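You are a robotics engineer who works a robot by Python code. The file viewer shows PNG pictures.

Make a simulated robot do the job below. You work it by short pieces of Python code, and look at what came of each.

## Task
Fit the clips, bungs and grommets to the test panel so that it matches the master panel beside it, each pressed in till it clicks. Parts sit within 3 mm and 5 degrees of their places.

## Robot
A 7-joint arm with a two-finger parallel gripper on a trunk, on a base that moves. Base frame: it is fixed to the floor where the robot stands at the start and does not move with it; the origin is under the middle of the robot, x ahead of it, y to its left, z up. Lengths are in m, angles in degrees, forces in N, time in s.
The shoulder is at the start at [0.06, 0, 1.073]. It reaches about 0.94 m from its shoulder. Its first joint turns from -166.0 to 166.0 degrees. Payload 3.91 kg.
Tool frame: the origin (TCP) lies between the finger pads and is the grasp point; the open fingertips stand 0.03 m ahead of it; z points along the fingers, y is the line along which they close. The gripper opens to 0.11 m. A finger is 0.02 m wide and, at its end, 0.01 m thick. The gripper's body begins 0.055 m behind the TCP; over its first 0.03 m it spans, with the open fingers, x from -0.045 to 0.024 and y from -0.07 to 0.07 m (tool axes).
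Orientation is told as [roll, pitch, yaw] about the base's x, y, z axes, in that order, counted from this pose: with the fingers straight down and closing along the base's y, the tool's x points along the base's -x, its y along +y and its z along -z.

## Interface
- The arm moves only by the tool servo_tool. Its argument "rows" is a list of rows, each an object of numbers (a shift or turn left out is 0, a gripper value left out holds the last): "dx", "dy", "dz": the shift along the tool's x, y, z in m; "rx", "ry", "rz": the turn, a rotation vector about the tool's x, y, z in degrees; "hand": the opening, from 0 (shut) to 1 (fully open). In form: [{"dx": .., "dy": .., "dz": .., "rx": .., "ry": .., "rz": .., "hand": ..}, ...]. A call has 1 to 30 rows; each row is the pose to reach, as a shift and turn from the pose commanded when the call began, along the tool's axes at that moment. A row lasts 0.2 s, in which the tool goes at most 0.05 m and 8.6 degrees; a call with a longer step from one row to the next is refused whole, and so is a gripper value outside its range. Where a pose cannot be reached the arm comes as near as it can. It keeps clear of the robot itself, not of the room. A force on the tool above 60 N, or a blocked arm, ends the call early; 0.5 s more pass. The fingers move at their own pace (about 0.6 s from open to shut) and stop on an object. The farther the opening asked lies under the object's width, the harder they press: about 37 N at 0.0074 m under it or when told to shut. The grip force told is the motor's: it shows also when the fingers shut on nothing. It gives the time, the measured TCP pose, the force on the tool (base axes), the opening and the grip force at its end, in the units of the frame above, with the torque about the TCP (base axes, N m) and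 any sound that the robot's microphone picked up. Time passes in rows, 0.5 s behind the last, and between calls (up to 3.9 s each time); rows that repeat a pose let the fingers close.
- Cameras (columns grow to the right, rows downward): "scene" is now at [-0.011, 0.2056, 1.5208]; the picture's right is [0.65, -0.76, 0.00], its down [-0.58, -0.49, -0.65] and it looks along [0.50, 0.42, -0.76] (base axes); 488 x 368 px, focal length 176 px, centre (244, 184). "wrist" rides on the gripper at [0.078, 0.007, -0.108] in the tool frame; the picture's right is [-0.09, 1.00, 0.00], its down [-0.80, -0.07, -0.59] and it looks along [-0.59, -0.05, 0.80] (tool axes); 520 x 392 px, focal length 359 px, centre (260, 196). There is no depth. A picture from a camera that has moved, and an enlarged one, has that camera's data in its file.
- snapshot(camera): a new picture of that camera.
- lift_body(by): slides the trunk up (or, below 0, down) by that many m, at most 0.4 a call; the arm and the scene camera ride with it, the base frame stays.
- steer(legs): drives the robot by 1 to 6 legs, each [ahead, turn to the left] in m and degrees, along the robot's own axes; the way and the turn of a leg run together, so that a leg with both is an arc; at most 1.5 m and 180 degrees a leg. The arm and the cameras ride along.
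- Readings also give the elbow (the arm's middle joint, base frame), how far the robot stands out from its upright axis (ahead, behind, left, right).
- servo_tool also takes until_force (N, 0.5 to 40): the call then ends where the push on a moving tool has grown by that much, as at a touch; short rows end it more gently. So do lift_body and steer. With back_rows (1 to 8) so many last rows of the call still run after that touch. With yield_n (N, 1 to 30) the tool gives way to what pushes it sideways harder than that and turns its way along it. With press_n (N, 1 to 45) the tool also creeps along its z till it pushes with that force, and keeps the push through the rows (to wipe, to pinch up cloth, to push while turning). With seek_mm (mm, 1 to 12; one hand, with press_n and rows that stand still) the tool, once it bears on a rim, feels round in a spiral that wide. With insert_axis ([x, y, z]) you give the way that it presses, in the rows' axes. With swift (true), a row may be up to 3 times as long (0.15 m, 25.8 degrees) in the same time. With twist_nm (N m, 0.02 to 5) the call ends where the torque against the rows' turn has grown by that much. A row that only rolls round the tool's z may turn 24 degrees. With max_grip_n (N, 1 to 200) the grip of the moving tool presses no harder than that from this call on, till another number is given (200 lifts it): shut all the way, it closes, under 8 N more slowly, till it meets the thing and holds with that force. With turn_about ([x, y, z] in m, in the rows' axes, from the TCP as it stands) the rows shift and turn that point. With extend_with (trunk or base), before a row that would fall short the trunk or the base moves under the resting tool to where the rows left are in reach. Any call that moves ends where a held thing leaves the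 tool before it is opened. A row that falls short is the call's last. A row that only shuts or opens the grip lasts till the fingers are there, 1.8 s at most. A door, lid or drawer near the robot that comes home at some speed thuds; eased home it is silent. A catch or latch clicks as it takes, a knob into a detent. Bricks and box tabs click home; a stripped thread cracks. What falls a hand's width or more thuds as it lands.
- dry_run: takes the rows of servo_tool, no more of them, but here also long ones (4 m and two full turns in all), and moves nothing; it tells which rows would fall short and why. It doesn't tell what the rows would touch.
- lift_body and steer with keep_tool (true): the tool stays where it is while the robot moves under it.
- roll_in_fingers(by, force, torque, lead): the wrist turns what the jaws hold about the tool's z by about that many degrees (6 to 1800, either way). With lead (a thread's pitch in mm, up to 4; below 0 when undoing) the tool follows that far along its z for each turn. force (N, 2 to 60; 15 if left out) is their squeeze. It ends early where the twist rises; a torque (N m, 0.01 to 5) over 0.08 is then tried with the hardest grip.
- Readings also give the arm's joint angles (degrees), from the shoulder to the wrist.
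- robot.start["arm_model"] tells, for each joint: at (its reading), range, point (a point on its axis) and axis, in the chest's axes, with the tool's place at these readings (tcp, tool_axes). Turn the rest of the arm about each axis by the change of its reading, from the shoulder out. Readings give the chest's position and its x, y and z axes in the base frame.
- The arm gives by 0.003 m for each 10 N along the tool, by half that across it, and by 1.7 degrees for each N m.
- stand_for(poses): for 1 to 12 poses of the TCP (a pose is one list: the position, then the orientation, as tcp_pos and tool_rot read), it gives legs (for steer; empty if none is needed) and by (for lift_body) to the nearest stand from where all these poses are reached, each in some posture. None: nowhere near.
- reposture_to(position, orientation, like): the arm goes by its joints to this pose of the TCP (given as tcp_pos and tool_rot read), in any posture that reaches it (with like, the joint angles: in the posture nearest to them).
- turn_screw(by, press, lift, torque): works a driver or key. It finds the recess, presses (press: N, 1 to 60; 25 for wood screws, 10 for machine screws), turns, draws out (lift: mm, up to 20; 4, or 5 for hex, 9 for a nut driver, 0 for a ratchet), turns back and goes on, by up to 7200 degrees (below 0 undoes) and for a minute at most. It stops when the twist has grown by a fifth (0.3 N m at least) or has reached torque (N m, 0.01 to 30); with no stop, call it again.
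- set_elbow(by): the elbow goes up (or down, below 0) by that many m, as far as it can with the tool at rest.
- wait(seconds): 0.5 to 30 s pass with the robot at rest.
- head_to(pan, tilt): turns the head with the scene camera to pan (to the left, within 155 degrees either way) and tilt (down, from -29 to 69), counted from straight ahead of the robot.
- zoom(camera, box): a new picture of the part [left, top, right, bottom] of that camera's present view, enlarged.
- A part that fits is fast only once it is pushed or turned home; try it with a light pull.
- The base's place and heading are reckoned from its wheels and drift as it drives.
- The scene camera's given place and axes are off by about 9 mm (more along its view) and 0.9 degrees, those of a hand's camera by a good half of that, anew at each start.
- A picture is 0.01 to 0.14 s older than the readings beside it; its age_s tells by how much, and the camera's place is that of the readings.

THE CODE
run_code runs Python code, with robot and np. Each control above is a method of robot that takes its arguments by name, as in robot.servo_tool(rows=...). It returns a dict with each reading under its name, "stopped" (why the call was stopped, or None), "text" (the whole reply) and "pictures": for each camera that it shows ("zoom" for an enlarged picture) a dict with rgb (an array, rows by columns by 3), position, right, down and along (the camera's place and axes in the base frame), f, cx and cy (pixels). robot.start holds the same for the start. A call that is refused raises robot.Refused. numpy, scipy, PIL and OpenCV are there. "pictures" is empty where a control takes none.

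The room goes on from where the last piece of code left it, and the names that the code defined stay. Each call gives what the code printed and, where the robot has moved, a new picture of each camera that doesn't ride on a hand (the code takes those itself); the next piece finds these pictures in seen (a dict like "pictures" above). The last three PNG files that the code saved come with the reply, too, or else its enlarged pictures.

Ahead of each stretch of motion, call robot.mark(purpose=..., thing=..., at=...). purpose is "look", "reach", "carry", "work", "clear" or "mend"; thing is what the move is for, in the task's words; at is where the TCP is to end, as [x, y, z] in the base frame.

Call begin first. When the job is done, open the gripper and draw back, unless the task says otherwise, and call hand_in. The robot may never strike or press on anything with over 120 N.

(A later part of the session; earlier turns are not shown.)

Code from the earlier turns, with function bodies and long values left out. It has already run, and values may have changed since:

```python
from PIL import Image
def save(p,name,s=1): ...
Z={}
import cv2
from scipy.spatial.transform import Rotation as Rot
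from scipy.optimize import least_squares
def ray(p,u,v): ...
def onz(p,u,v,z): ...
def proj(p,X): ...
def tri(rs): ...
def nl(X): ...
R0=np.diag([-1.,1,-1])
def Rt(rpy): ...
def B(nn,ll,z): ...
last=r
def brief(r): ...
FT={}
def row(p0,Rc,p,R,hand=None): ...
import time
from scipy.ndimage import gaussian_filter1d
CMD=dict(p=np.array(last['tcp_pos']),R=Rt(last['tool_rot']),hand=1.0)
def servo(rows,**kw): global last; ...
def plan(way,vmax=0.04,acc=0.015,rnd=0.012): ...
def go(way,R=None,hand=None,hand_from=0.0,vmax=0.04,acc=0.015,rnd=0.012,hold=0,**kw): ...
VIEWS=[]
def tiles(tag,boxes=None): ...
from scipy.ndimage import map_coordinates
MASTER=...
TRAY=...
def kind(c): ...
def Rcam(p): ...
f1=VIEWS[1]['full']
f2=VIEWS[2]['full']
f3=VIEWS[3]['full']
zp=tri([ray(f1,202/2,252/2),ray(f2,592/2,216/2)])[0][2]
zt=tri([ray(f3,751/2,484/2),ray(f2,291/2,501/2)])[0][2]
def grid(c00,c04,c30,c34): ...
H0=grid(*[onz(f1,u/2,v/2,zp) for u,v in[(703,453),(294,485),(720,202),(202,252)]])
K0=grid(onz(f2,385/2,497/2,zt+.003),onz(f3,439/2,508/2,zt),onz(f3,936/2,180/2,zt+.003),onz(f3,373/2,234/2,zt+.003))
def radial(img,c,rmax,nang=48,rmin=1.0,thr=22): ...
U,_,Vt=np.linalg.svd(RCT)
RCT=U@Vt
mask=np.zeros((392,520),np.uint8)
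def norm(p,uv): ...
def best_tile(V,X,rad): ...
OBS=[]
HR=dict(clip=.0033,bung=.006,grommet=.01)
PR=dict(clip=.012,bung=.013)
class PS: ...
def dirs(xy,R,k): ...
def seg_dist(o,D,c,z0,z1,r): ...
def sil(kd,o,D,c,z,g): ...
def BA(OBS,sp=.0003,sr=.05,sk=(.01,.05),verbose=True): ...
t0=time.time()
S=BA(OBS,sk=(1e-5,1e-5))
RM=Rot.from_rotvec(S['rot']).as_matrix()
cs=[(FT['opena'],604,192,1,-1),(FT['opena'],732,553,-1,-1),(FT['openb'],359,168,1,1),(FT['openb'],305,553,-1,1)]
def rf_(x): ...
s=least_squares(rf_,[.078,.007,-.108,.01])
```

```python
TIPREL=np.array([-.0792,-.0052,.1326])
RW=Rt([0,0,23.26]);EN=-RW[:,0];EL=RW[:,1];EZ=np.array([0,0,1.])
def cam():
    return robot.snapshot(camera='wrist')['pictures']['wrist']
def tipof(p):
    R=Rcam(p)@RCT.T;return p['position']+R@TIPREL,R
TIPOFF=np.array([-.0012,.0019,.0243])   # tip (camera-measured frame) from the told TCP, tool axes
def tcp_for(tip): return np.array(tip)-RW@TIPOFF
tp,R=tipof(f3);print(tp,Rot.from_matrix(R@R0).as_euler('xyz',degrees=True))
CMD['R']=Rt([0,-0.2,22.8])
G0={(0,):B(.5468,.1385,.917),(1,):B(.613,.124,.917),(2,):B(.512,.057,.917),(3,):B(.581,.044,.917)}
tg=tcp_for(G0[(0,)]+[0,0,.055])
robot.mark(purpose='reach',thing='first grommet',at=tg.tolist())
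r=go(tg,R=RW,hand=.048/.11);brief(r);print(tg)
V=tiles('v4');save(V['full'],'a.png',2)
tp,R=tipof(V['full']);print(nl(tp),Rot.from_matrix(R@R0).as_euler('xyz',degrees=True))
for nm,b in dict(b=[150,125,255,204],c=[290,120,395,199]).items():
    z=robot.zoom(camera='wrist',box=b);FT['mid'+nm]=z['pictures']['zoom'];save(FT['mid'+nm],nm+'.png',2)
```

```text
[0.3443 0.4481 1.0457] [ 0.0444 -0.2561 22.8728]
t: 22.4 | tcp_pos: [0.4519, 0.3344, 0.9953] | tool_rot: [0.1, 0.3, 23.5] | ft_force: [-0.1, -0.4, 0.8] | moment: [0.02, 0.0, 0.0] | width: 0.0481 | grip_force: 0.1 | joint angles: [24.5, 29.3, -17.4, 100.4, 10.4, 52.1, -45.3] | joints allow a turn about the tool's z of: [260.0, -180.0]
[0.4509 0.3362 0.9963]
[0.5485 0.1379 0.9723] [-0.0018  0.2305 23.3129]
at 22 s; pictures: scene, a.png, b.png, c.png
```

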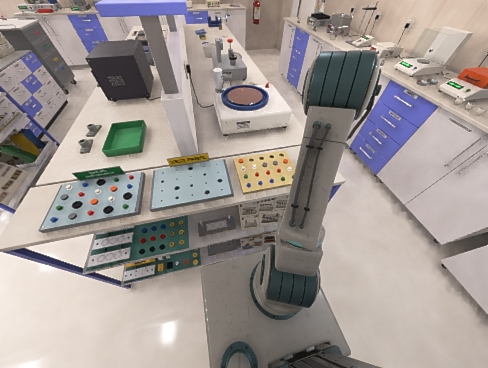

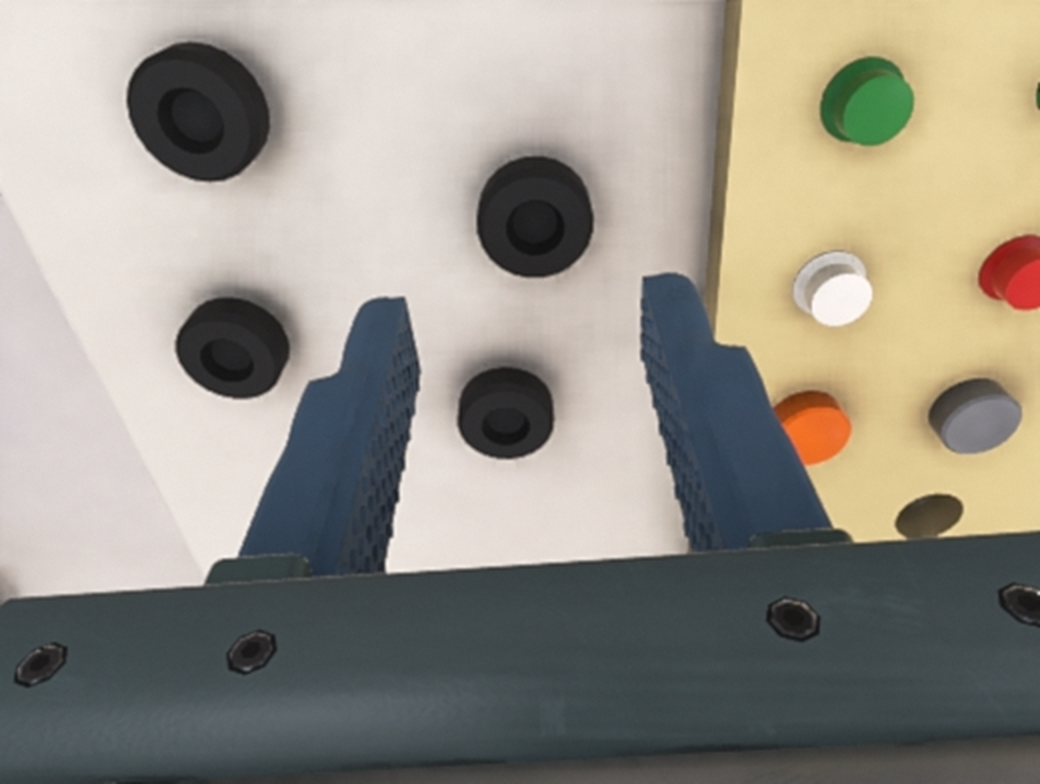

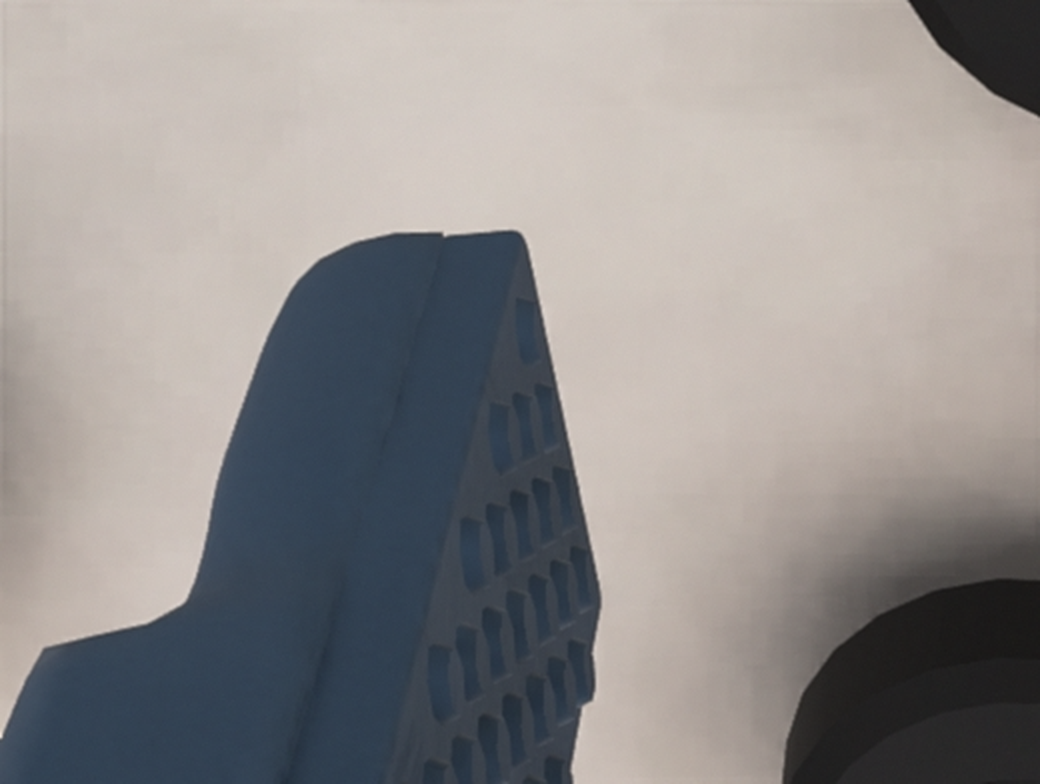

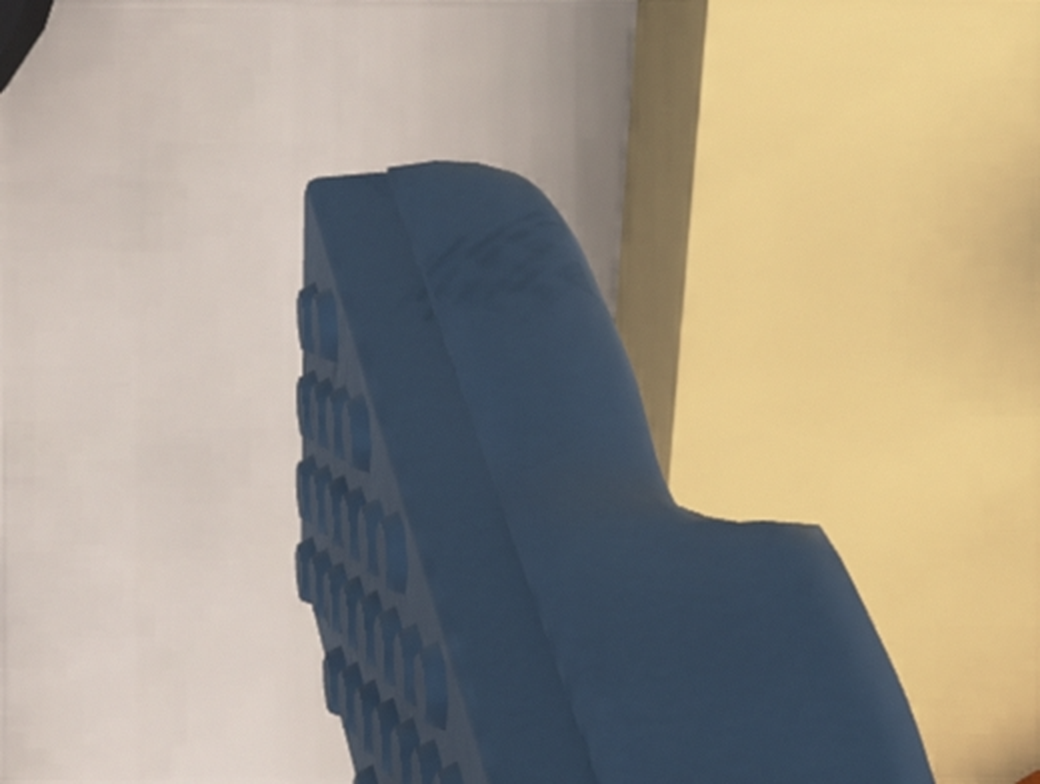

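```python
cs=[(FT['opena'],604,192,1,-1,.055,0),(FT['opena'],732,553,-1,-1,.055,0),(FT['openb'],359,168,1,1,.055,0),(FT['openb'],305,553,-1,1,.055,0),
    (FT['midb'],521,232,1,-1,.024,0),(FT['midb'],601,602,-1,-1,.024,0),(FT['midc'],307,181,1,1,.024,0),
    (FT['opena'],526,196,1,-1,.055,1),(FT['openb'],451,153,1,1,.055,1),(FT['midb'],444,234,1,-1,.024,1),(FT['midc'],388,170,1,1,.024,1)]
def rf_(x):
    out=[]
    for T,u,v,sx,sy,hw,k in cs:
        q=(RCT@RM).T@(np.array([sx*(x[3]+k*x[6]),sy*(hw+x[4+k]),.03])-x[:3]);out+=list((q[:2]/q[2]-norm(T,[u/2,v/2]))*160)
    return out
def fmask(w):
    m=np.zeros((392,520),np.uint8);C=np.array([0,0,.03])-TIPREL
    def pj(X):
        q=(np.array(X)-C)@(RCT@RM);return (q[:,:2]/q[:,2:]*359+[260,196]).astype(np.int32)
    for s_ in(-1,1):
        for (z0,z1,t) in[(.031,-.06,.012),(.011,-.06,.019)]:
            cv2.fillConvexPoly(m,cv2.convexHull(pj([[x,s_*(w/2+y),z] for x in(-.011,.011) for y in(-.0005,t) for z in(z0,z1)])),1)
    cv2.fillPoly(m,[np.array([(0,296),(520,260),(520,392),(0,392)])],1);return m
def outline(V,X,rad,hole=False,thr=22,msk=None):
    m,T,c,rp=best_tile(V,X,rad)
    if m<-0.5*rp: return None
    pts=radial(T['rgb'],c,rp,thr=thr,nang=64)
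    if len(pts)==0:return None
    xy=norm(T,pts)
    if msk is not None:
        cc=norm(T,c);dv=xy-cc;dv/=np.linalg.norm(dv,axis=1,keepdims=True);ok=np.ones(len(xy),bool)
        for q in (xy,cc+dv*rp/T['f']):
            uv=np.clip((q*359+[260,196]).astype(int),0,[519,391]);ok&=msk[uv[:,1],uv[:,0]]==0
        xy=xy[ok]
    return xy if len(xy)>=20 else None
new=[]
for vi in (3,4):
    V=VIEWS[vi];msk=fmask(V['w']);vis=cv2.resize(V['full']['rgb'],None,fx=2,fy=2,interpolation=cv2.INTER_CUBIC)
    its=[(('G',)+k,X,.024) for k,X in G0.items()]+([(('K',)+k,K0[k],.018) for k in[(3,4),(2,4),(1,3),(1,4)]] if vi==4 else [])
    for key,X,rad in its:
        xy=outline(V,X,rad,msk=msk)
        if xy is None: continue
        new.append((vi,key,xy))
        for q in xy: cv2.circle(vis,(int((q[0]*359+260)*2),int((q[1]*359+196)*2)),1,(255,0,255),-1)
    cv2.drawContours(vis,[c*2 for c in cv2.findContours(msk,0,1)[0]],-1,(0,255,0));Image.fromarray(vis).save(f'v{vi}.png')
S=BA(OBS+new,sk=(1e-5,1e-5));RM=Rot.from_rotvec(S['rot']).as_matrix()
print([nl(np.r_[S[('G',i)],0]) for i in range(4)])
s=least_squares(rf_,[.078,.007,-.108,.01,0,.004,0]);print(s.x,s.fun)
z=robot.zoom(camera='wrist',box=[208,172,298,240]);GZ=z['pictures']['zoom'];im=np.clip((GZ['rgb']/255.)**.55*255,0,255).astype(np.uint8);Image.fromarray(im).resize((1040,784),Image.LANCZOS).save('c.png')
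```

```text
cost 176.16593695778482 rms mm 0.14971831917975303
rot [0.206  0.1126 0.311 ] [0.0476 0.0447 0.0572]
k [ 0. -0.] [0. 0.]
zp [928.4682] [0.3302]
zt [920.5583] [0.3665]
zg [912.3689] [0.4564]
hclip [3.5779] [0.0127]
hbung [7.0549] [0.0228]
hgrommet [11.0789] [0.0239]
hk [11.8405] [0.0292]
clip [ 9.9689  7.9419 10.3646] [0.0198 0.0369 0.0784]
bung [11.8283  9.1707] [0.0492 0.1238]
grommet [15.9094  8.8697] [0.0515 0.1373]
('p', 0) [-0.2298 -0.2371 -0.0872] [0.3112 0.3224 0.2928]
('r', 0) [-0.0425  0.0386 -0.022 ] [0.0414 0.0383 0.037 ]
('p', 1) [ 0.1022 -0.0909  0.4818] [0.2294 0.245  0.2906]
('r', 1) [ 0.0021 -0.0198  0.015 ] [0.0354 0.037  0.0333]
('p', 2) [ 0.3476  0.3041 -0.0041] [0.2383 0.2829 0.2302]
('r', 2) [ 0.0013 -0.0379 -0.0568] [0.035  0.0376 0.0334]
('p', 3) [0.2784 0.643  0.1661] [0.3169 0.3831 0.2571]
('r', 3) [ 0.0884 -0.0105 -0.013 ] [0.0579 0.0388 0.0387]
('p', 4) [-0.9521 -0.4605 -0.5136] [0.4887 0.4333 0.3148]
('r', 4) [-0.0251  0.0314  0.124 ] [0.0466 0.0519 0.0608]
[array([0.5462, 0.1411, 0.    ]), array([0.6133, 0.1273, 0.    ]), array([0.512, 0.059, 0.   ]), array([0.5813, 0.0457, 0.    ])]
[ 0.0805  0.0051 -0.1045  0.0096  0.0009  0.0043  0.0002] [ 0.0575 -0.0791 -0.0886 -0.0763  0.1478  0.0694 -0.0043  0.2481  0.1177 -0.0843 -0.0288 -0.1513 -0.0241  0.0649 -0.0443 -0.1677 -0.1426  0.207  -0.0733
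 -0.0813  0.0732  0.0336]
at 22 s; pictures: v3.png, v4.png, c.png
```

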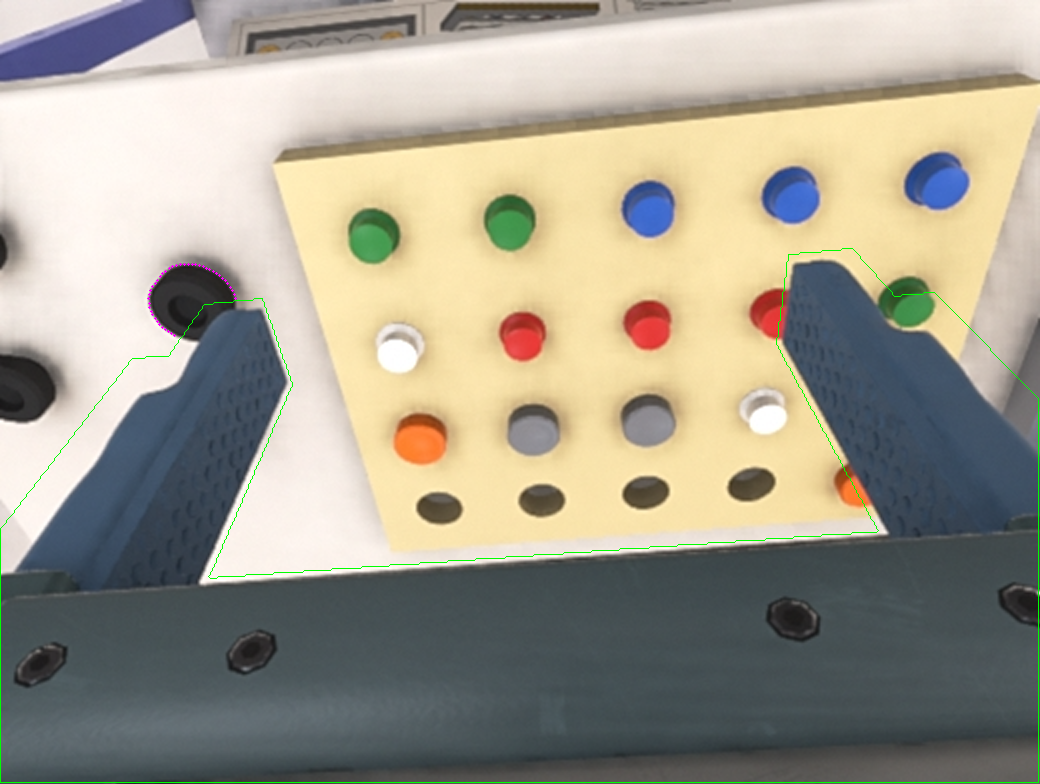

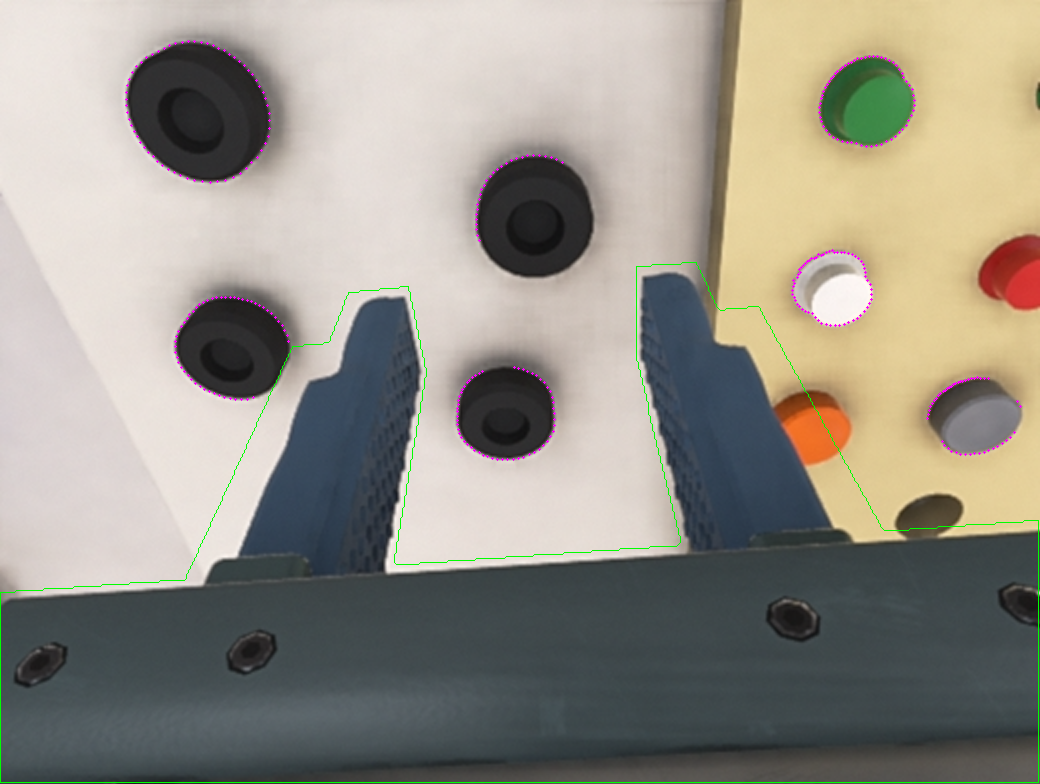

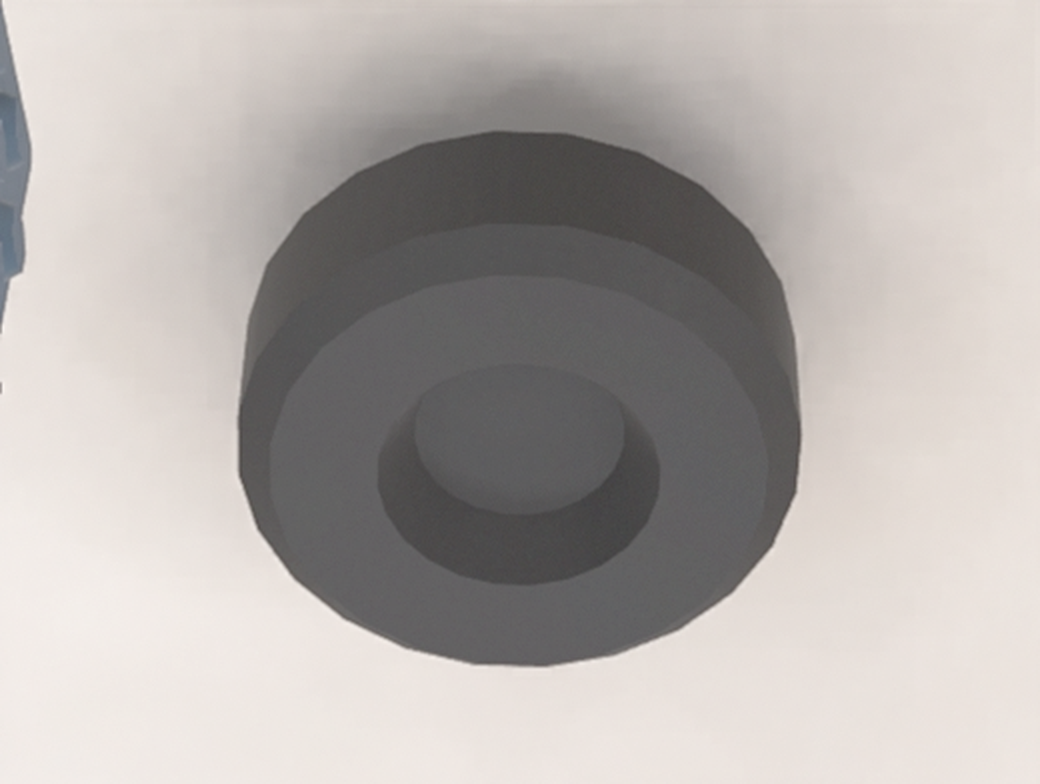

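```python
OBS+=new
TIPREL=np.array([-.0805,-.0051,.1345]);TIPOFF=np.array([.078,.0071,-.1083])+TIPREL
ZP,ZT,ZG=S['zp'][0],S['zt'][0],S['zg'][0]
V=VIEWS[4];tp,R=tipof(V['full']);tp=tp+S[('p',4)]
goal=np.r_[S[('G',0)],ZG+.002];print(goal-tp)
tg=CMD['p']+goal-tp
robot.mark(purpose='reach',thing='first grommet',at=tg.tolist())
r=go(tg,acc=.01);brief(r);print(tg)
def zoomat(X,half=45,p=None):
    p=cam() if p is None else p
    q=(np.array(X)-p['position'])@(Rcam(p)@RM);c=q[:2]/q[2]*359+[260,196];hh=half*392/520
    c=np.clip(c,[half,hh],[520-half,392-hh])
    return robot.zoom(camera='wrist',box=[int(c[0]-half),int(c[1]-hh),int(c[0]+half),int(c[1]+hh)])['pictures']['zoom']
def cproj(T,X):
    q=(np.array(X)-T['position'])@(Rcam(T)@RM);return q[...,:2]/q[...,2:]*T['f']+[T['cx'],T['cy']]
def saveg(T,name,g=.7,s=2):
    im=np.clip((T['rgb']/255.)**g*255,0,255).astype(np.uint8);Image.fromarray(im).resize((int(im.shape[1]*s),int(im.shape[0]*s)),Image.LANCZOS).save(name)
GEO={k:S[k] for k in('clip','bung','grommet')}
def measure(X,kd,hole=False,w=None,freez=False,name=None):
    """centre of a part (X = middle of its head's underside) or of a hole, in the frame of the camera's told place"""
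    p=cam();X=np.array(X,float);w=last['width'] if w is None else w
    rad=(S['h'+kd][0]+.004) if hole else GEO[kd][0]+.0055
    Xc=X+[0,0,0 if hole else .004]
    dist=(Xc-p['position'])@p['along'];half=max(44,rad/dist*359*1.45)
    T=zoomat(Xc,half,p);c=cproj(T,Xc);rp=rad*T['f']/dist
    pts=radial(T['rgb'],c,rp,nang=120,thr=12);xy=norm(T,pts)
    msk=fmask(w);cc=norm(T,c);dv=xy-cc;dv/=np.linalg.norm(dv,axis=1,keepdims=True);ok=np.ones(len(xy),bool)
    for q in (xy,cc+dv*rp/T['f']):
        uv=np.clip((q*359+[260,196]).astype(int),0,[519,391]);ok&=msk[uv[:,1],uv[:,0]]==0
    xy=xy[ok];pts=pts[ok];o=T['position'];D=dirs(xy,Rcam(T)@RM,[0,0])
    def e(x):
        z=x[2] if freez else X[2]
        return 1e3*(seg_dist(o,D,x[:2],z,z,S['h'+kd][0]) if hole else sil(kd,o,D,x[:2],z,GEO[kd]))
    x=X if freez else X[:2]
    x=least_squares(e,x,x_scale=1e-3,loss='soft_l1',f_scale=.3).x
    s=least_squares(e,x,x_scale=1e-3,loss='cauchy',f_scale=.2);inl=np.abs(s.fun)<.5
    if name:
        vis=cv2.resize(T['rgb'],None,fx=2,fy=2,interpolation=cv2.INTER_CUBIC)
        for q,g_ in zip(pts,inl): cv2.circle(vis,(int(q[0]*2),int(q[1]*2)),2,(255,0,255) if g_ else (0,255,255),-1)
        Image.fromarray(vis).save(name)
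    return (s.x if freez else np.r_[s.x,X[2]]),int(inl.sum()),float(np.sqrt(np.mean(s.fun[inl]**2))) if inl.any() else 9,T
def loc(v): return np.round(np.array([v@EN,v@EL,v[2]])*1e3,2)
for fz in(False,True):
    X,ni,rms,T=measure(np.r_[S[('G',0)],ZG],'grommet',freez=fz,name='a.png');tp,R=tipof(T)
    print(nl(X),ni,rms,'part-tip',loc(X-tp),Rot.from_matrix(R@R0).as_euler('xyz',degrees=True))
save(cam(),'b.png',2)
```

```text
[-0.0036  0.002  -0.0555]
t: 23.8 | tcp_pos: [0.4482, 0.3375, 0.9395] | tool_rot: [-0.2, 0.2, 23.4] | ft_force: [-0.2, 0.0, -0.4] | moment: [0.02, 0.03, -0.05] | width: 0.0481 | grip_force: 0.2 | joint angles: [25.5, 33.8, -15.8, 103.4, 12.1, 44.6, -46.4] | joints allow a turn about the tool's z of: [260.0, -180.0]
[0.4474 0.3382 0.9408]
[0.5456 0.1407 0.9124] 120 0.05764388928317508 part-tip [-0.97  0.15 -1.74] [-0.0669  0.1385 23.2641]
[0.5456 0.1407 0.9125] 120 0.045283786849150014 part-tip [-1.03  0.15 -1.65] [-0.0669  0.1385 23.2641]
at 24 s; pictures: scene, a.png, b.png
```

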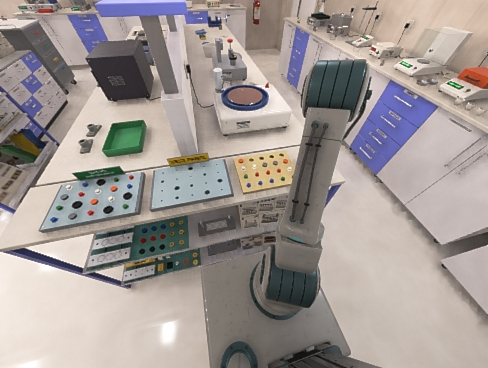

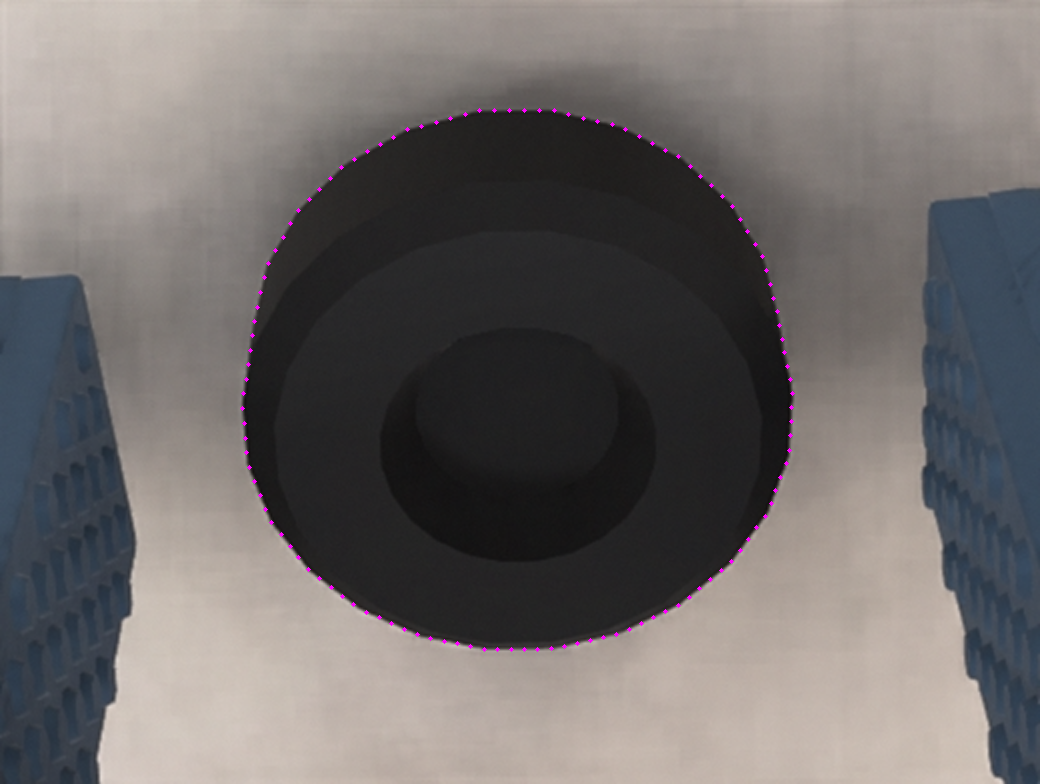

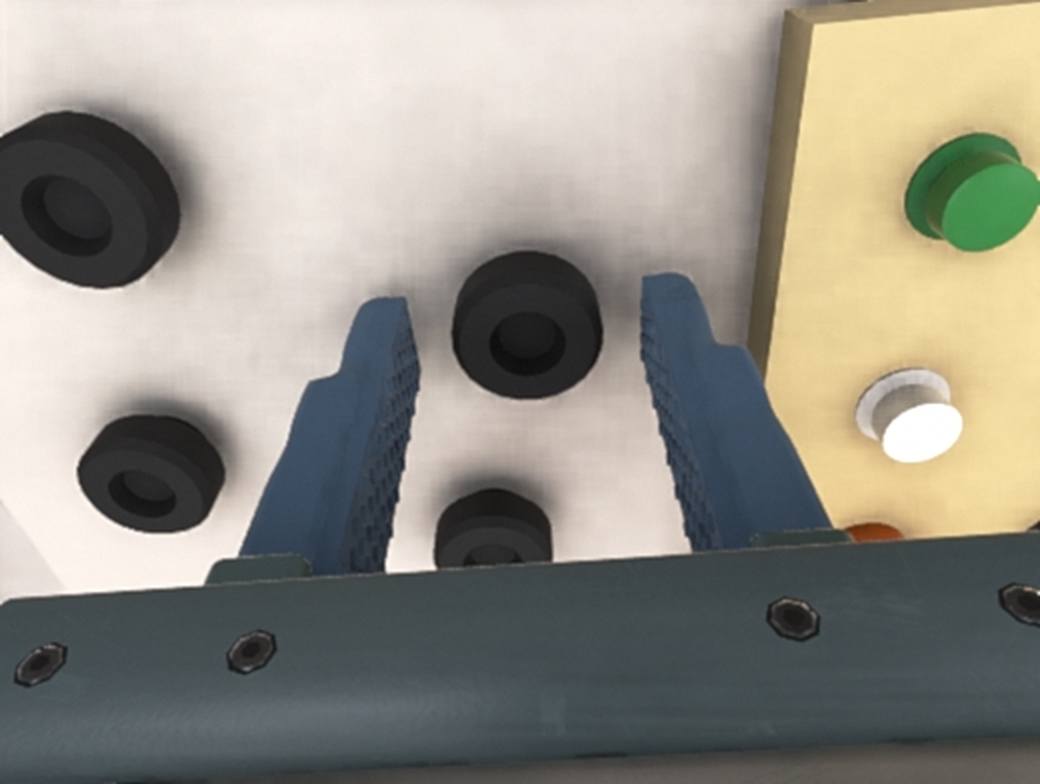

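```python
Xg=X.copy();REL=R.T@(X-tp)
def grip(h,**kw):
    CMD['hand']=h;return servo([dict(hand=float(h))],**kw)
r=grip(0);brief(r)
T=zoomat(Xg+[0,0,.004],60);saveg(T,'a.png')
def held(kd,rel,name=None,freez=False,thr=12):
    """where the held part (middle of its head's underside) is, in tool axes from the fingertip middle"""
    p=cam();tp,R=tipof(p);X=tp+R@rel;Xc=X+[0,0,.004];rad=GEO[kd][0]+.0045
    dist=(Xc-p['position'])@p['along'];T=zoomat(Xc,max(44,rad/dist*359*1.4),p)
    pts=radial(T['rgb'],cproj(T,Xc),rad*T['f']/dist,nang=180,thr=thr);xy=norm(T,pts)
    o=T['position'];D=dirs(xy,Rcam(T)@RM,[0,0])
    a=o+D*((Xc[2]-o[2])/D[:,2:3])-Xc;ang=np.degrees(np.arctan2(np.abs(a@EL),-(a@EN)))
    ok=(ang<50)|(ang>145);D=D[ok];pts=pts[ok]
    e=lambda x:1e3*sil(kd,o,D,x[:2],x[2] if freez else X[2],GEO[kd])
    x=least_squares(e,X if freez else X[:2],x_scale=1e-3,loss='soft_l1',f_scale=.3).x
    s=least_squares(e,x,x_scale=1e-3,loss='cauchy',f_scale=.2);inl=np.abs(s.fun)<.5
    if name:
        vis=cv2.resize(T['rgb'],None,fx=2,fy=2,interpolation=cv2.INTER_CUBIC)
        for q,g_ in zip(pts,inl): cv2.circle(vis,(int(q[0]*2),int(q[1]*2)),2,(255,0,255) if g_ else (0,255,255),-1)
        Image.fromarray(vis).save(name)
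    Y=s.x if freez else np.r_[s.x,X[2]]
    return R.T@(Y-tp),int(inl.sum()),float(np.sqrt(np.mean(s.fun[inl]**2))) if inl.any() else 9
print(REL*1e3,held('grommet',REL,'b.png'),held('grommet',REL,freez=True))
```

```text
t: 24.3 | tcp_pos: [0.4484, 0.3376, 0.9395] | tool_rot: [-0.2, 0.2, 23.4] | ft_force: [-0.5, -0.8, -0.6] | mean force: [0.05, -0.1, -0.36] | moment: [-0.02, -0.01, -0.01] | width: 0.0301 | grip_force: 37.3 | joint angles: [25.4, 33.8, -15.8, 103.4, 12.1, 44.6, -46.4] | joints allow a turn about the tool's z of: [260.0, -180.0]
[1.0264 0.151  1.651 ] (array([0.0011, 0.0002, 0.0017]), 93, 0.10765450622177034) (array([0.0013, 0.0002, 0.0014]), 93, 0.10388989087687205)
at 24 s; pictures: scene, a.png, b.png
```

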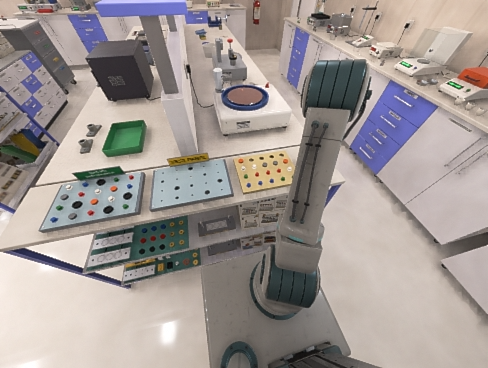

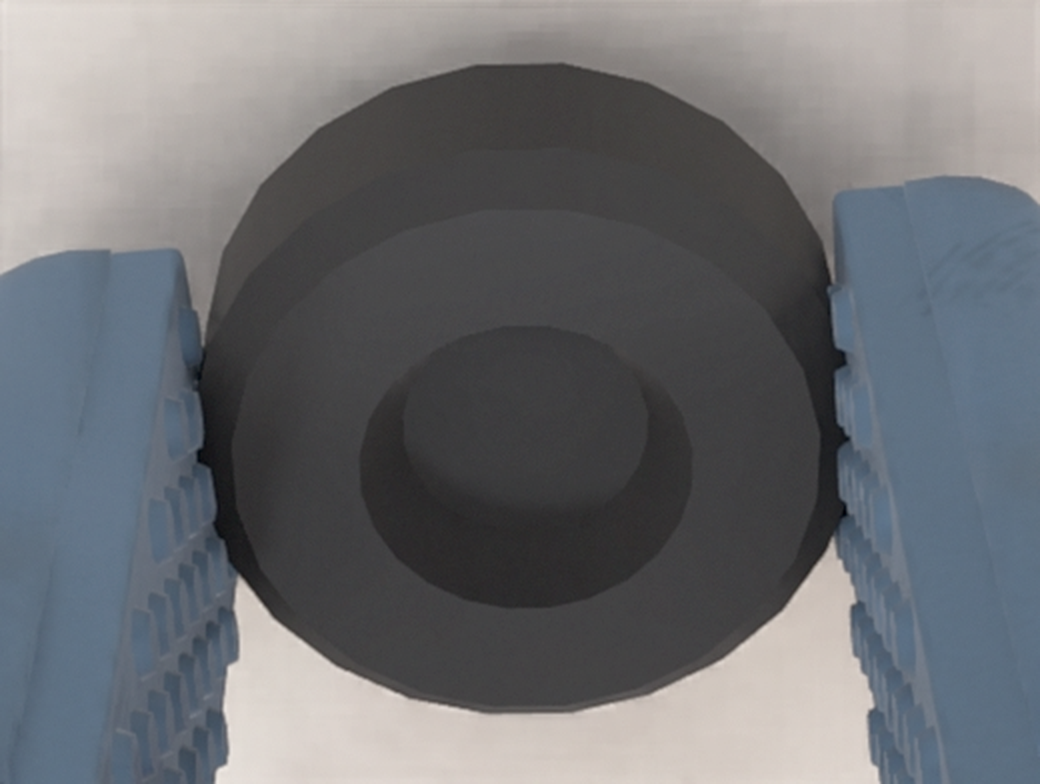

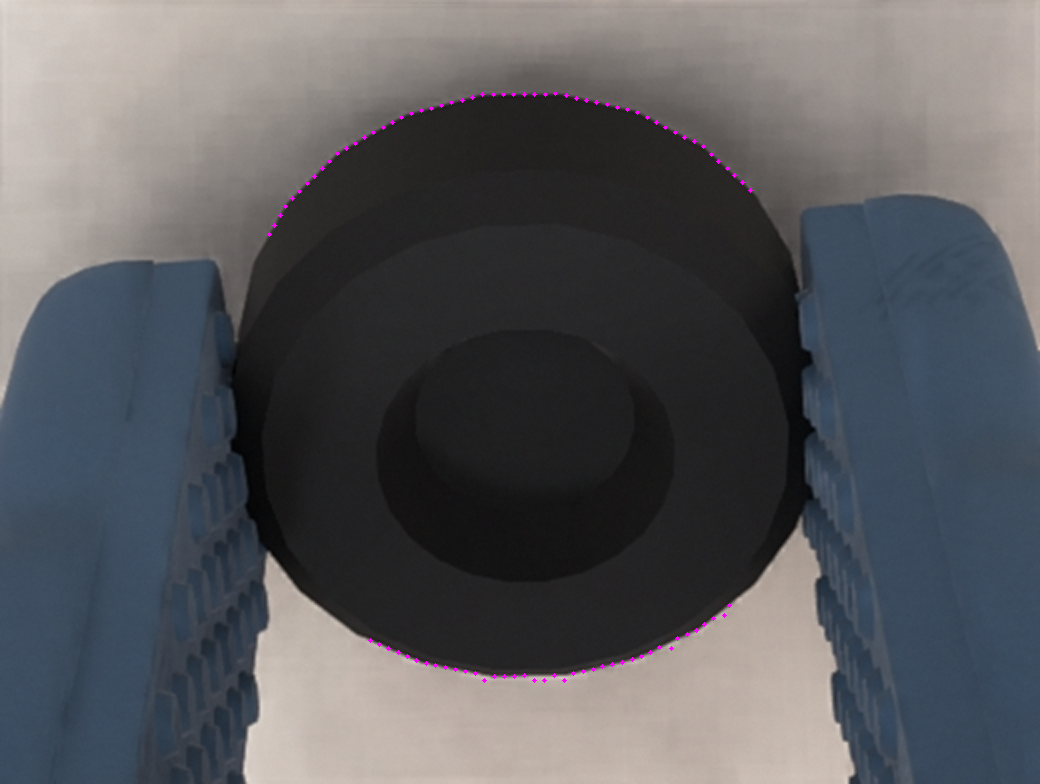

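```python
REL=held('grommet',REL)[0]
# regular grid for the holes
A=np.array([[1,i,j] for i in range(4) for j in range(5)],float);Y=np.array([S[('H',i,j)] for i in range(4) for j in range(5)])
def gridf(x): 
    e1=np.array([np.cos(x[2]),np.sin(x[2])]);e2=np.array([-e1[1],e1[0]]);return x[:2]-np.outer(A[:,1]-1.5,e1)*.05-np.outer(A[:,2]-2,e2)*.06
s=least_squares(lambda x:(gridf(x)-Y).ravel()*1e3,[*Y.mean(0),.4]);print(np.degrees(s.x[2]),np.abs(s.fun).max())
H={(int(a[1]),int(a[2])):np.r_[y,ZP] for a,y in zip(A,gridf(s.x))}
FILLED={}
def localize(key,name=None,nmax=9):
    """place of hole `key` in the frame of the camera's told pose, from the holes and parts in view"""
    p=cam();msk=fmask(last['width']).copy();tp,R=tipof(p)
    c=cproj(p,tp+[0,0,.002]);cv2.circle(msk,(int(c[0]),int(c[1])),int((last['width']/2+.0065)/.155*359),1,-1)
    for zz in(.006,.012,.018):
        c=cproj(p,tp-[0,0,zz]);cv2.circle(msk,(int(c[0]),int(c[1])),int((last['width']/2-.002)/.165*359),1,-1)
    cand=[]
    for k,X in H.items():
        kd=kind(MASTER[k[0]][k[1]]);hole=k not in FILLED;X=X if hole else FILLED[k]
        rad=(S['h'+kd][0]+.004) if hole else GEO[kd][0]+.006;Xc=X+[0,0,0 if hole else .004]
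        dist=(Xc-p['position'])@p['along']
        if dist<.05: continue
        c=cproj(p,Xc);rp=rad*359/dist*(1+.25*((c-[260,196])**2).sum()/359**2)
        if min(c[0],c[1],520-c[0],392-c[1])<rp*.6: continue
        mm=np.zeros_like(msk);cv2.circle(mm,(int(c[0]),int(c[1])),int(rp),1,-1);fr=(mm&msk).sum()/max(mm.sum(),1)
        if fr>.3: continue
        cand.append((np.linalg.norm(X-H[key])+fr*.2+(0 if hole else .03),k,kd,hole,X,Xc,rp))
    cand.sort(key=lambda a:a[0]);ob=[];vis=cv2.resize(p['rgb'],None,fx=2,fy=2,interpolation=cv2.INTER_CUBIC)
    for _,k,kd,hole,X,Xc,rp in cand[:nmax]:
        T=zoomat(Xc,max(44,rp*1.45),p);c=cproj(T,Xc);rz=rp*T['f']/359
        pts=radial(T['rgb'],c,rz,nang=48,thr=12)
        if len(pts)<12: continue
        xy=norm(T,pts);cc=norm(T,c);dv=xy-cc;dv/=np.linalg.norm(dv,axis=1,keepdims=True);ok=np.ones(len(xy),bool)
        for q in (xy,cc+dv*rz/T['f']):
            uv=np.clip((q*359+[260,196]).astype(int),0,[519,391]);ok&=msk[uv[:,1],uv[:,0]]==0
        if ok.sum()<12: continue
        ob.append((k,kd,hole,X,xy[ok]))
        for q in xy[ok]: cv2.circle(vis,(int((q[0]*359+260)*2),int((q[1]*359+196)*2)),1,(255,0,255),-1)
    Rc=Rcam(p)@RM;o=p['position']
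    def e(x,split=False):
        Rr=Rot.from_rotvec(x[3:]).as_matrix()@Rc;out=[]
        for k,kd,hole,X,xy in ob:
            D=dirs(xy,Rr,[0,0])
            out.append((seg_dist(o+x[:3],D,X[:2],X[2],X[2],S['h'+kd][0]-.00003)/.0002) if hole else sil(kd,o+x[:3],D,X[:2],X[2],GEO[kd])/.0004)
        return out if split else np.concatenate(out+[x[:3]/.002,x[3:]/np.radians(.08)])
    x=least_squares(e,np.zeros(6),x_scale=1e-3,loss='soft_l1').x
    s=least_squares(e,x,x_scale=1e-3,loss='cauchy',f_scale=1.5);x=s.x
    if name: Image.fromarray(vis).save(name)
    Xh=o+Rot.from_rotvec(x[3:]).as_matrix().T@(H[key]-o-x[:3])
    return Xh,p,dict(n=len(ob),off=loc(Xh-H[key]),rot=np.round(np.degrees(x[3:]),2),med=round(float(np.median(np.abs(s.fun))),2))
def part_tcp(X,rel): return np.array(X)-RW@(TIPOFF+rel)
key=(2,4)
hov=part_tcp(H[key]+[0,0,.022],REL);zt_=hov[2]+.028
robot.mark(purpose='carry',thing='grommet',at=part_tcp(H[key],REL).tolist())
r=go([np.r_[CMD['p'][:2],zt_],np.r_[hov[:2],zt_],hov]);brief(r);print(hov)
Xh,p,info=localize(key,'a.png');print(info)
rel,ni,rms=held('grommet',REL,'b.png');print(rel*1e3,ni,rms)
tp,R=tipof(p);print('hole-part',loc(Xh-tp-R@REL),Rot.from_matrix(R@R0).as_euler('xyz',degrees=True))
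def szoom(X,half=30,name='c.png'):
    sp=robot.snapshot(camera='scene')['pictures']['scene'];c=proj(sp,X);hh=half*368/488
    z=robot.zoom(camera='scene',box=[int(c[0]-half),int(c[1]-hh),int(c[0]+half),int(c[1]+hh)])['pictures']['zoom'];save(z,name,2);return z
szoom(H[key]+[0,0,.01]);
```

```text
23.3597873525587 0.14734285441286854
t: 27.7 | tcp_pos: [0.3116, 0.7192, 0.9769] | tool_rot: [-0.2, 0.2, 23.4] | ft_force: [-0.2, -0.6, -0.7] | moment: [0.0, 0.06, -0.01] | width: 0.0301 | grip_force: 36.9 | joint angles: [-19.9, 22.4, -9.0, 114.4, 4.9, 43.8, 8.9] | joints allow a turn about the tool's z of: [210.0, -240.0]
[0.3114 0.7211 0.9783]
{'n': 4, 'off': array([-0.71, -0.36, -0.31]), 'rot': array([ 0.04, -0.02, -0.03]), 'med': 0.8}
[1.1007 0.1704 1.6511] 59 0.049844196119593405
hole-part [ -0.07   1.53 -21.13] [-0.0582  0.3342 23.398 ]
at 28 s; pictures: scene, a.png, b.png, c.png
```

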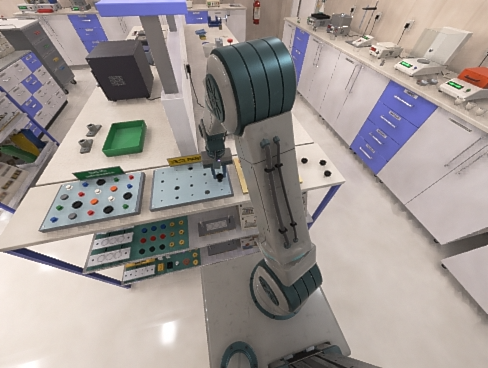

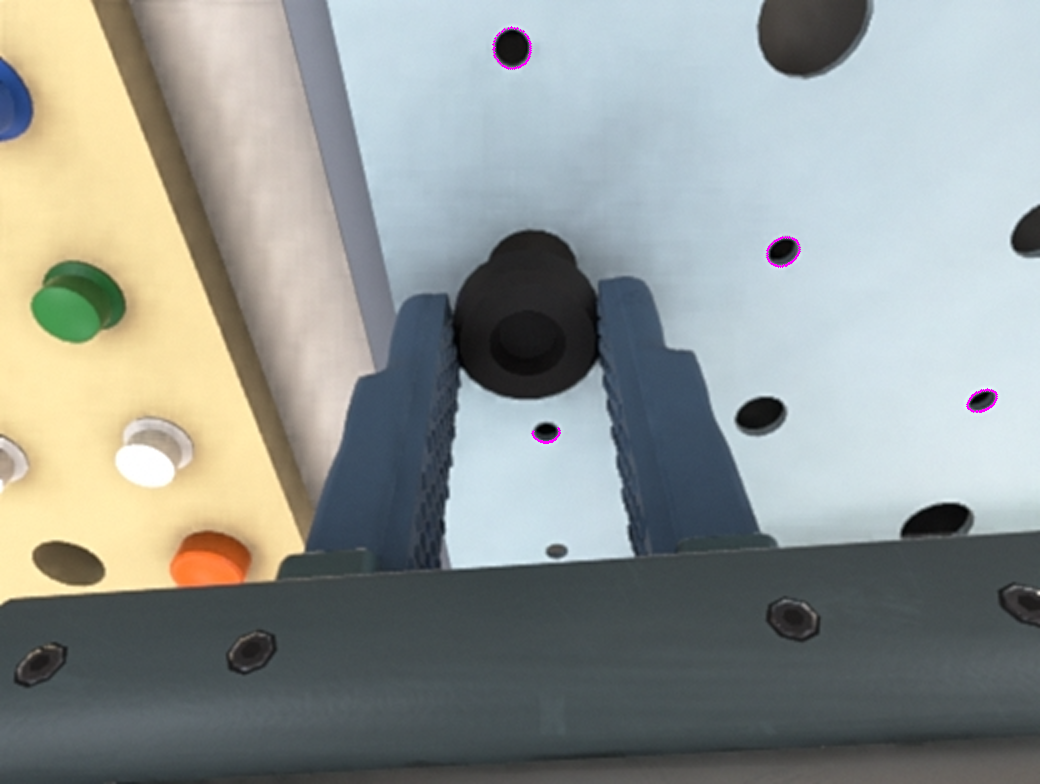

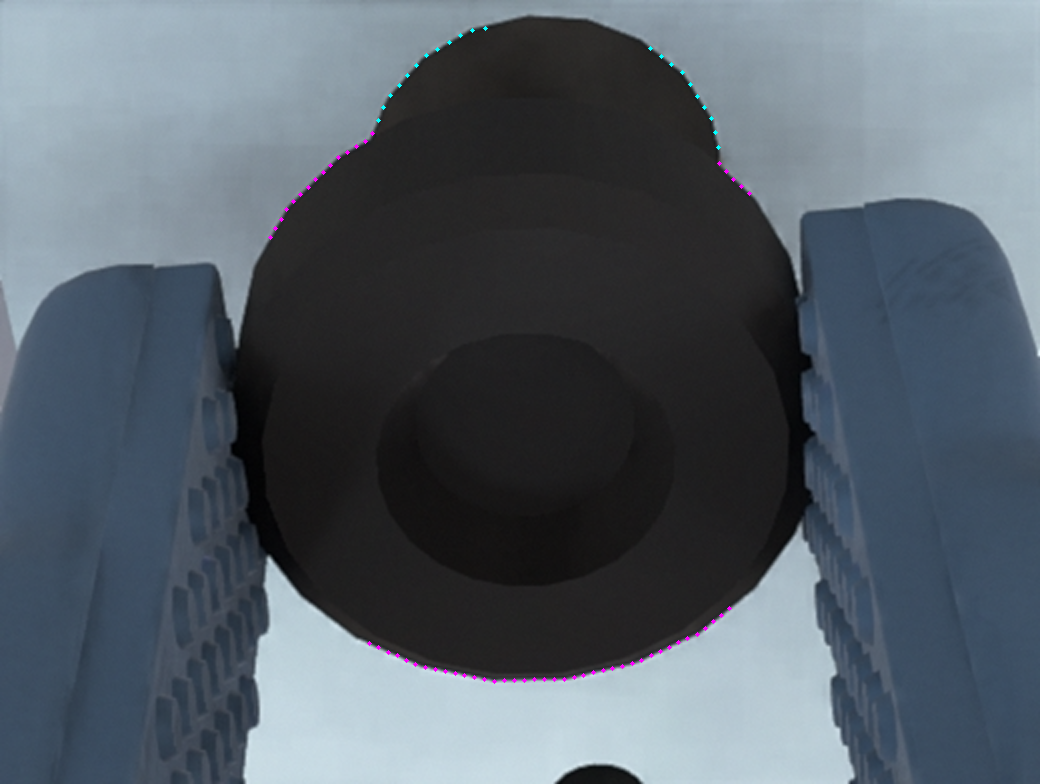

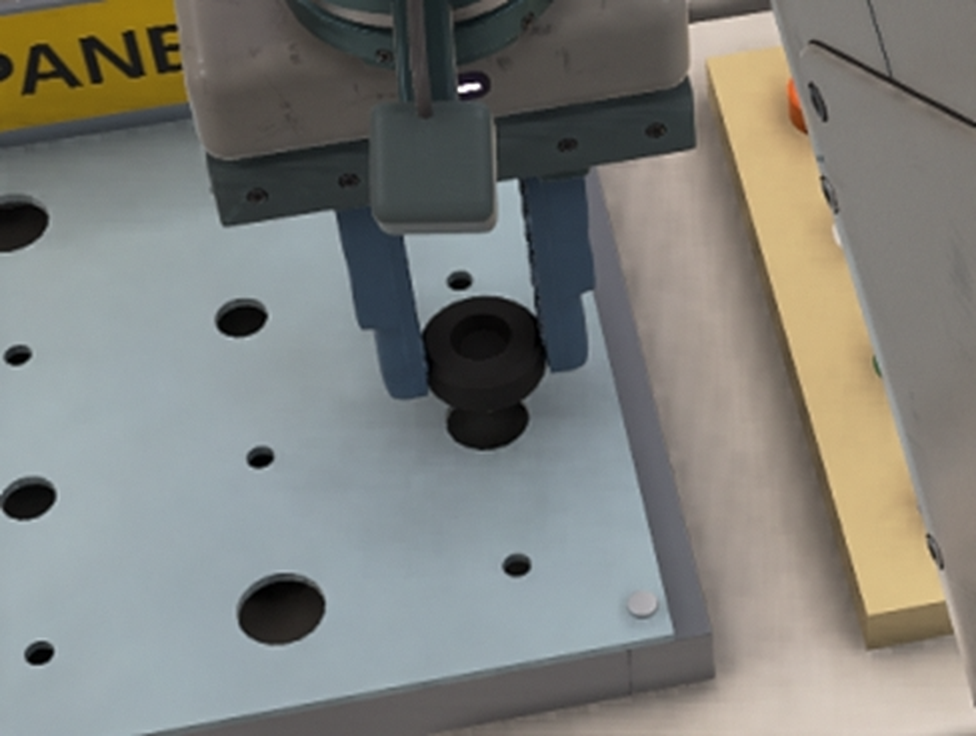

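```python
dl=Xh-tp-R@REL
robot.mark(purpose='carry',thing='grommet',at=(CMD['p']+dl).tolist())
c0=CMD['p'].copy()
r=go([c0+[dl[0],dl[1],-.005],c0+dl+[0,0,.0005]],vmax=.003,acc=.003,rnd=.001,until_force=4);brief(r);print(c0+dl,r['stopped'])
Xh,p,info=localize(key,'a.png');print(info)
rel,ni,rms=held('grommet',REL,'b.png');print(rel*1e3,ni,rms)
tp,R=tipof(p);print('hole-part',loc(Xh-tp-R@REL),Rot.from_matrix(R@R0).as_euler('xyz',degrees=True))
szoom(H[key]+[0,0,.01]);
```

```text
t: 29.9 | tcp_pos: [0.3106, 0.7215, 0.9605] | tool_rot: [-0.2, 0.2, 23.4] | ft_force: [-0.4, -0.3, -0.2] | moment: [-0.01, -0.02, 0.02] | width: 0.0301 | grip_force: 37.3 | joint angles: [-19.9, 24.0, -8.7, 115.2, 5.2, 41.6, 9.0] | joints allow a turn about the tool's z of: [210.0, -240.0] | stopped in row 8: the force on the tool changed by as much as was asked; the commanded pose now lies on the row's line, as far along as the tool got
[0.3107 0.7225 0.9572] stopped in row 8: the force on the tool changed by as much as was asked; the commanded pose now lies on the row's line, as far along as the tool got
{'n': 4, 'off': array([ 0.51, -0.11, -0.67]), 'rot': array([ 0.07,  0.02, -0.11]), 'med': 0.85}
[1.1057 0.1713 1.6511] 93 0.07667158630173727
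hole-part [ 0.43 -0.54 -5.69] [-0.1693  0.2018 23.4999]
at 30 s; pictures: scene, a.png, b.png, c.png
```

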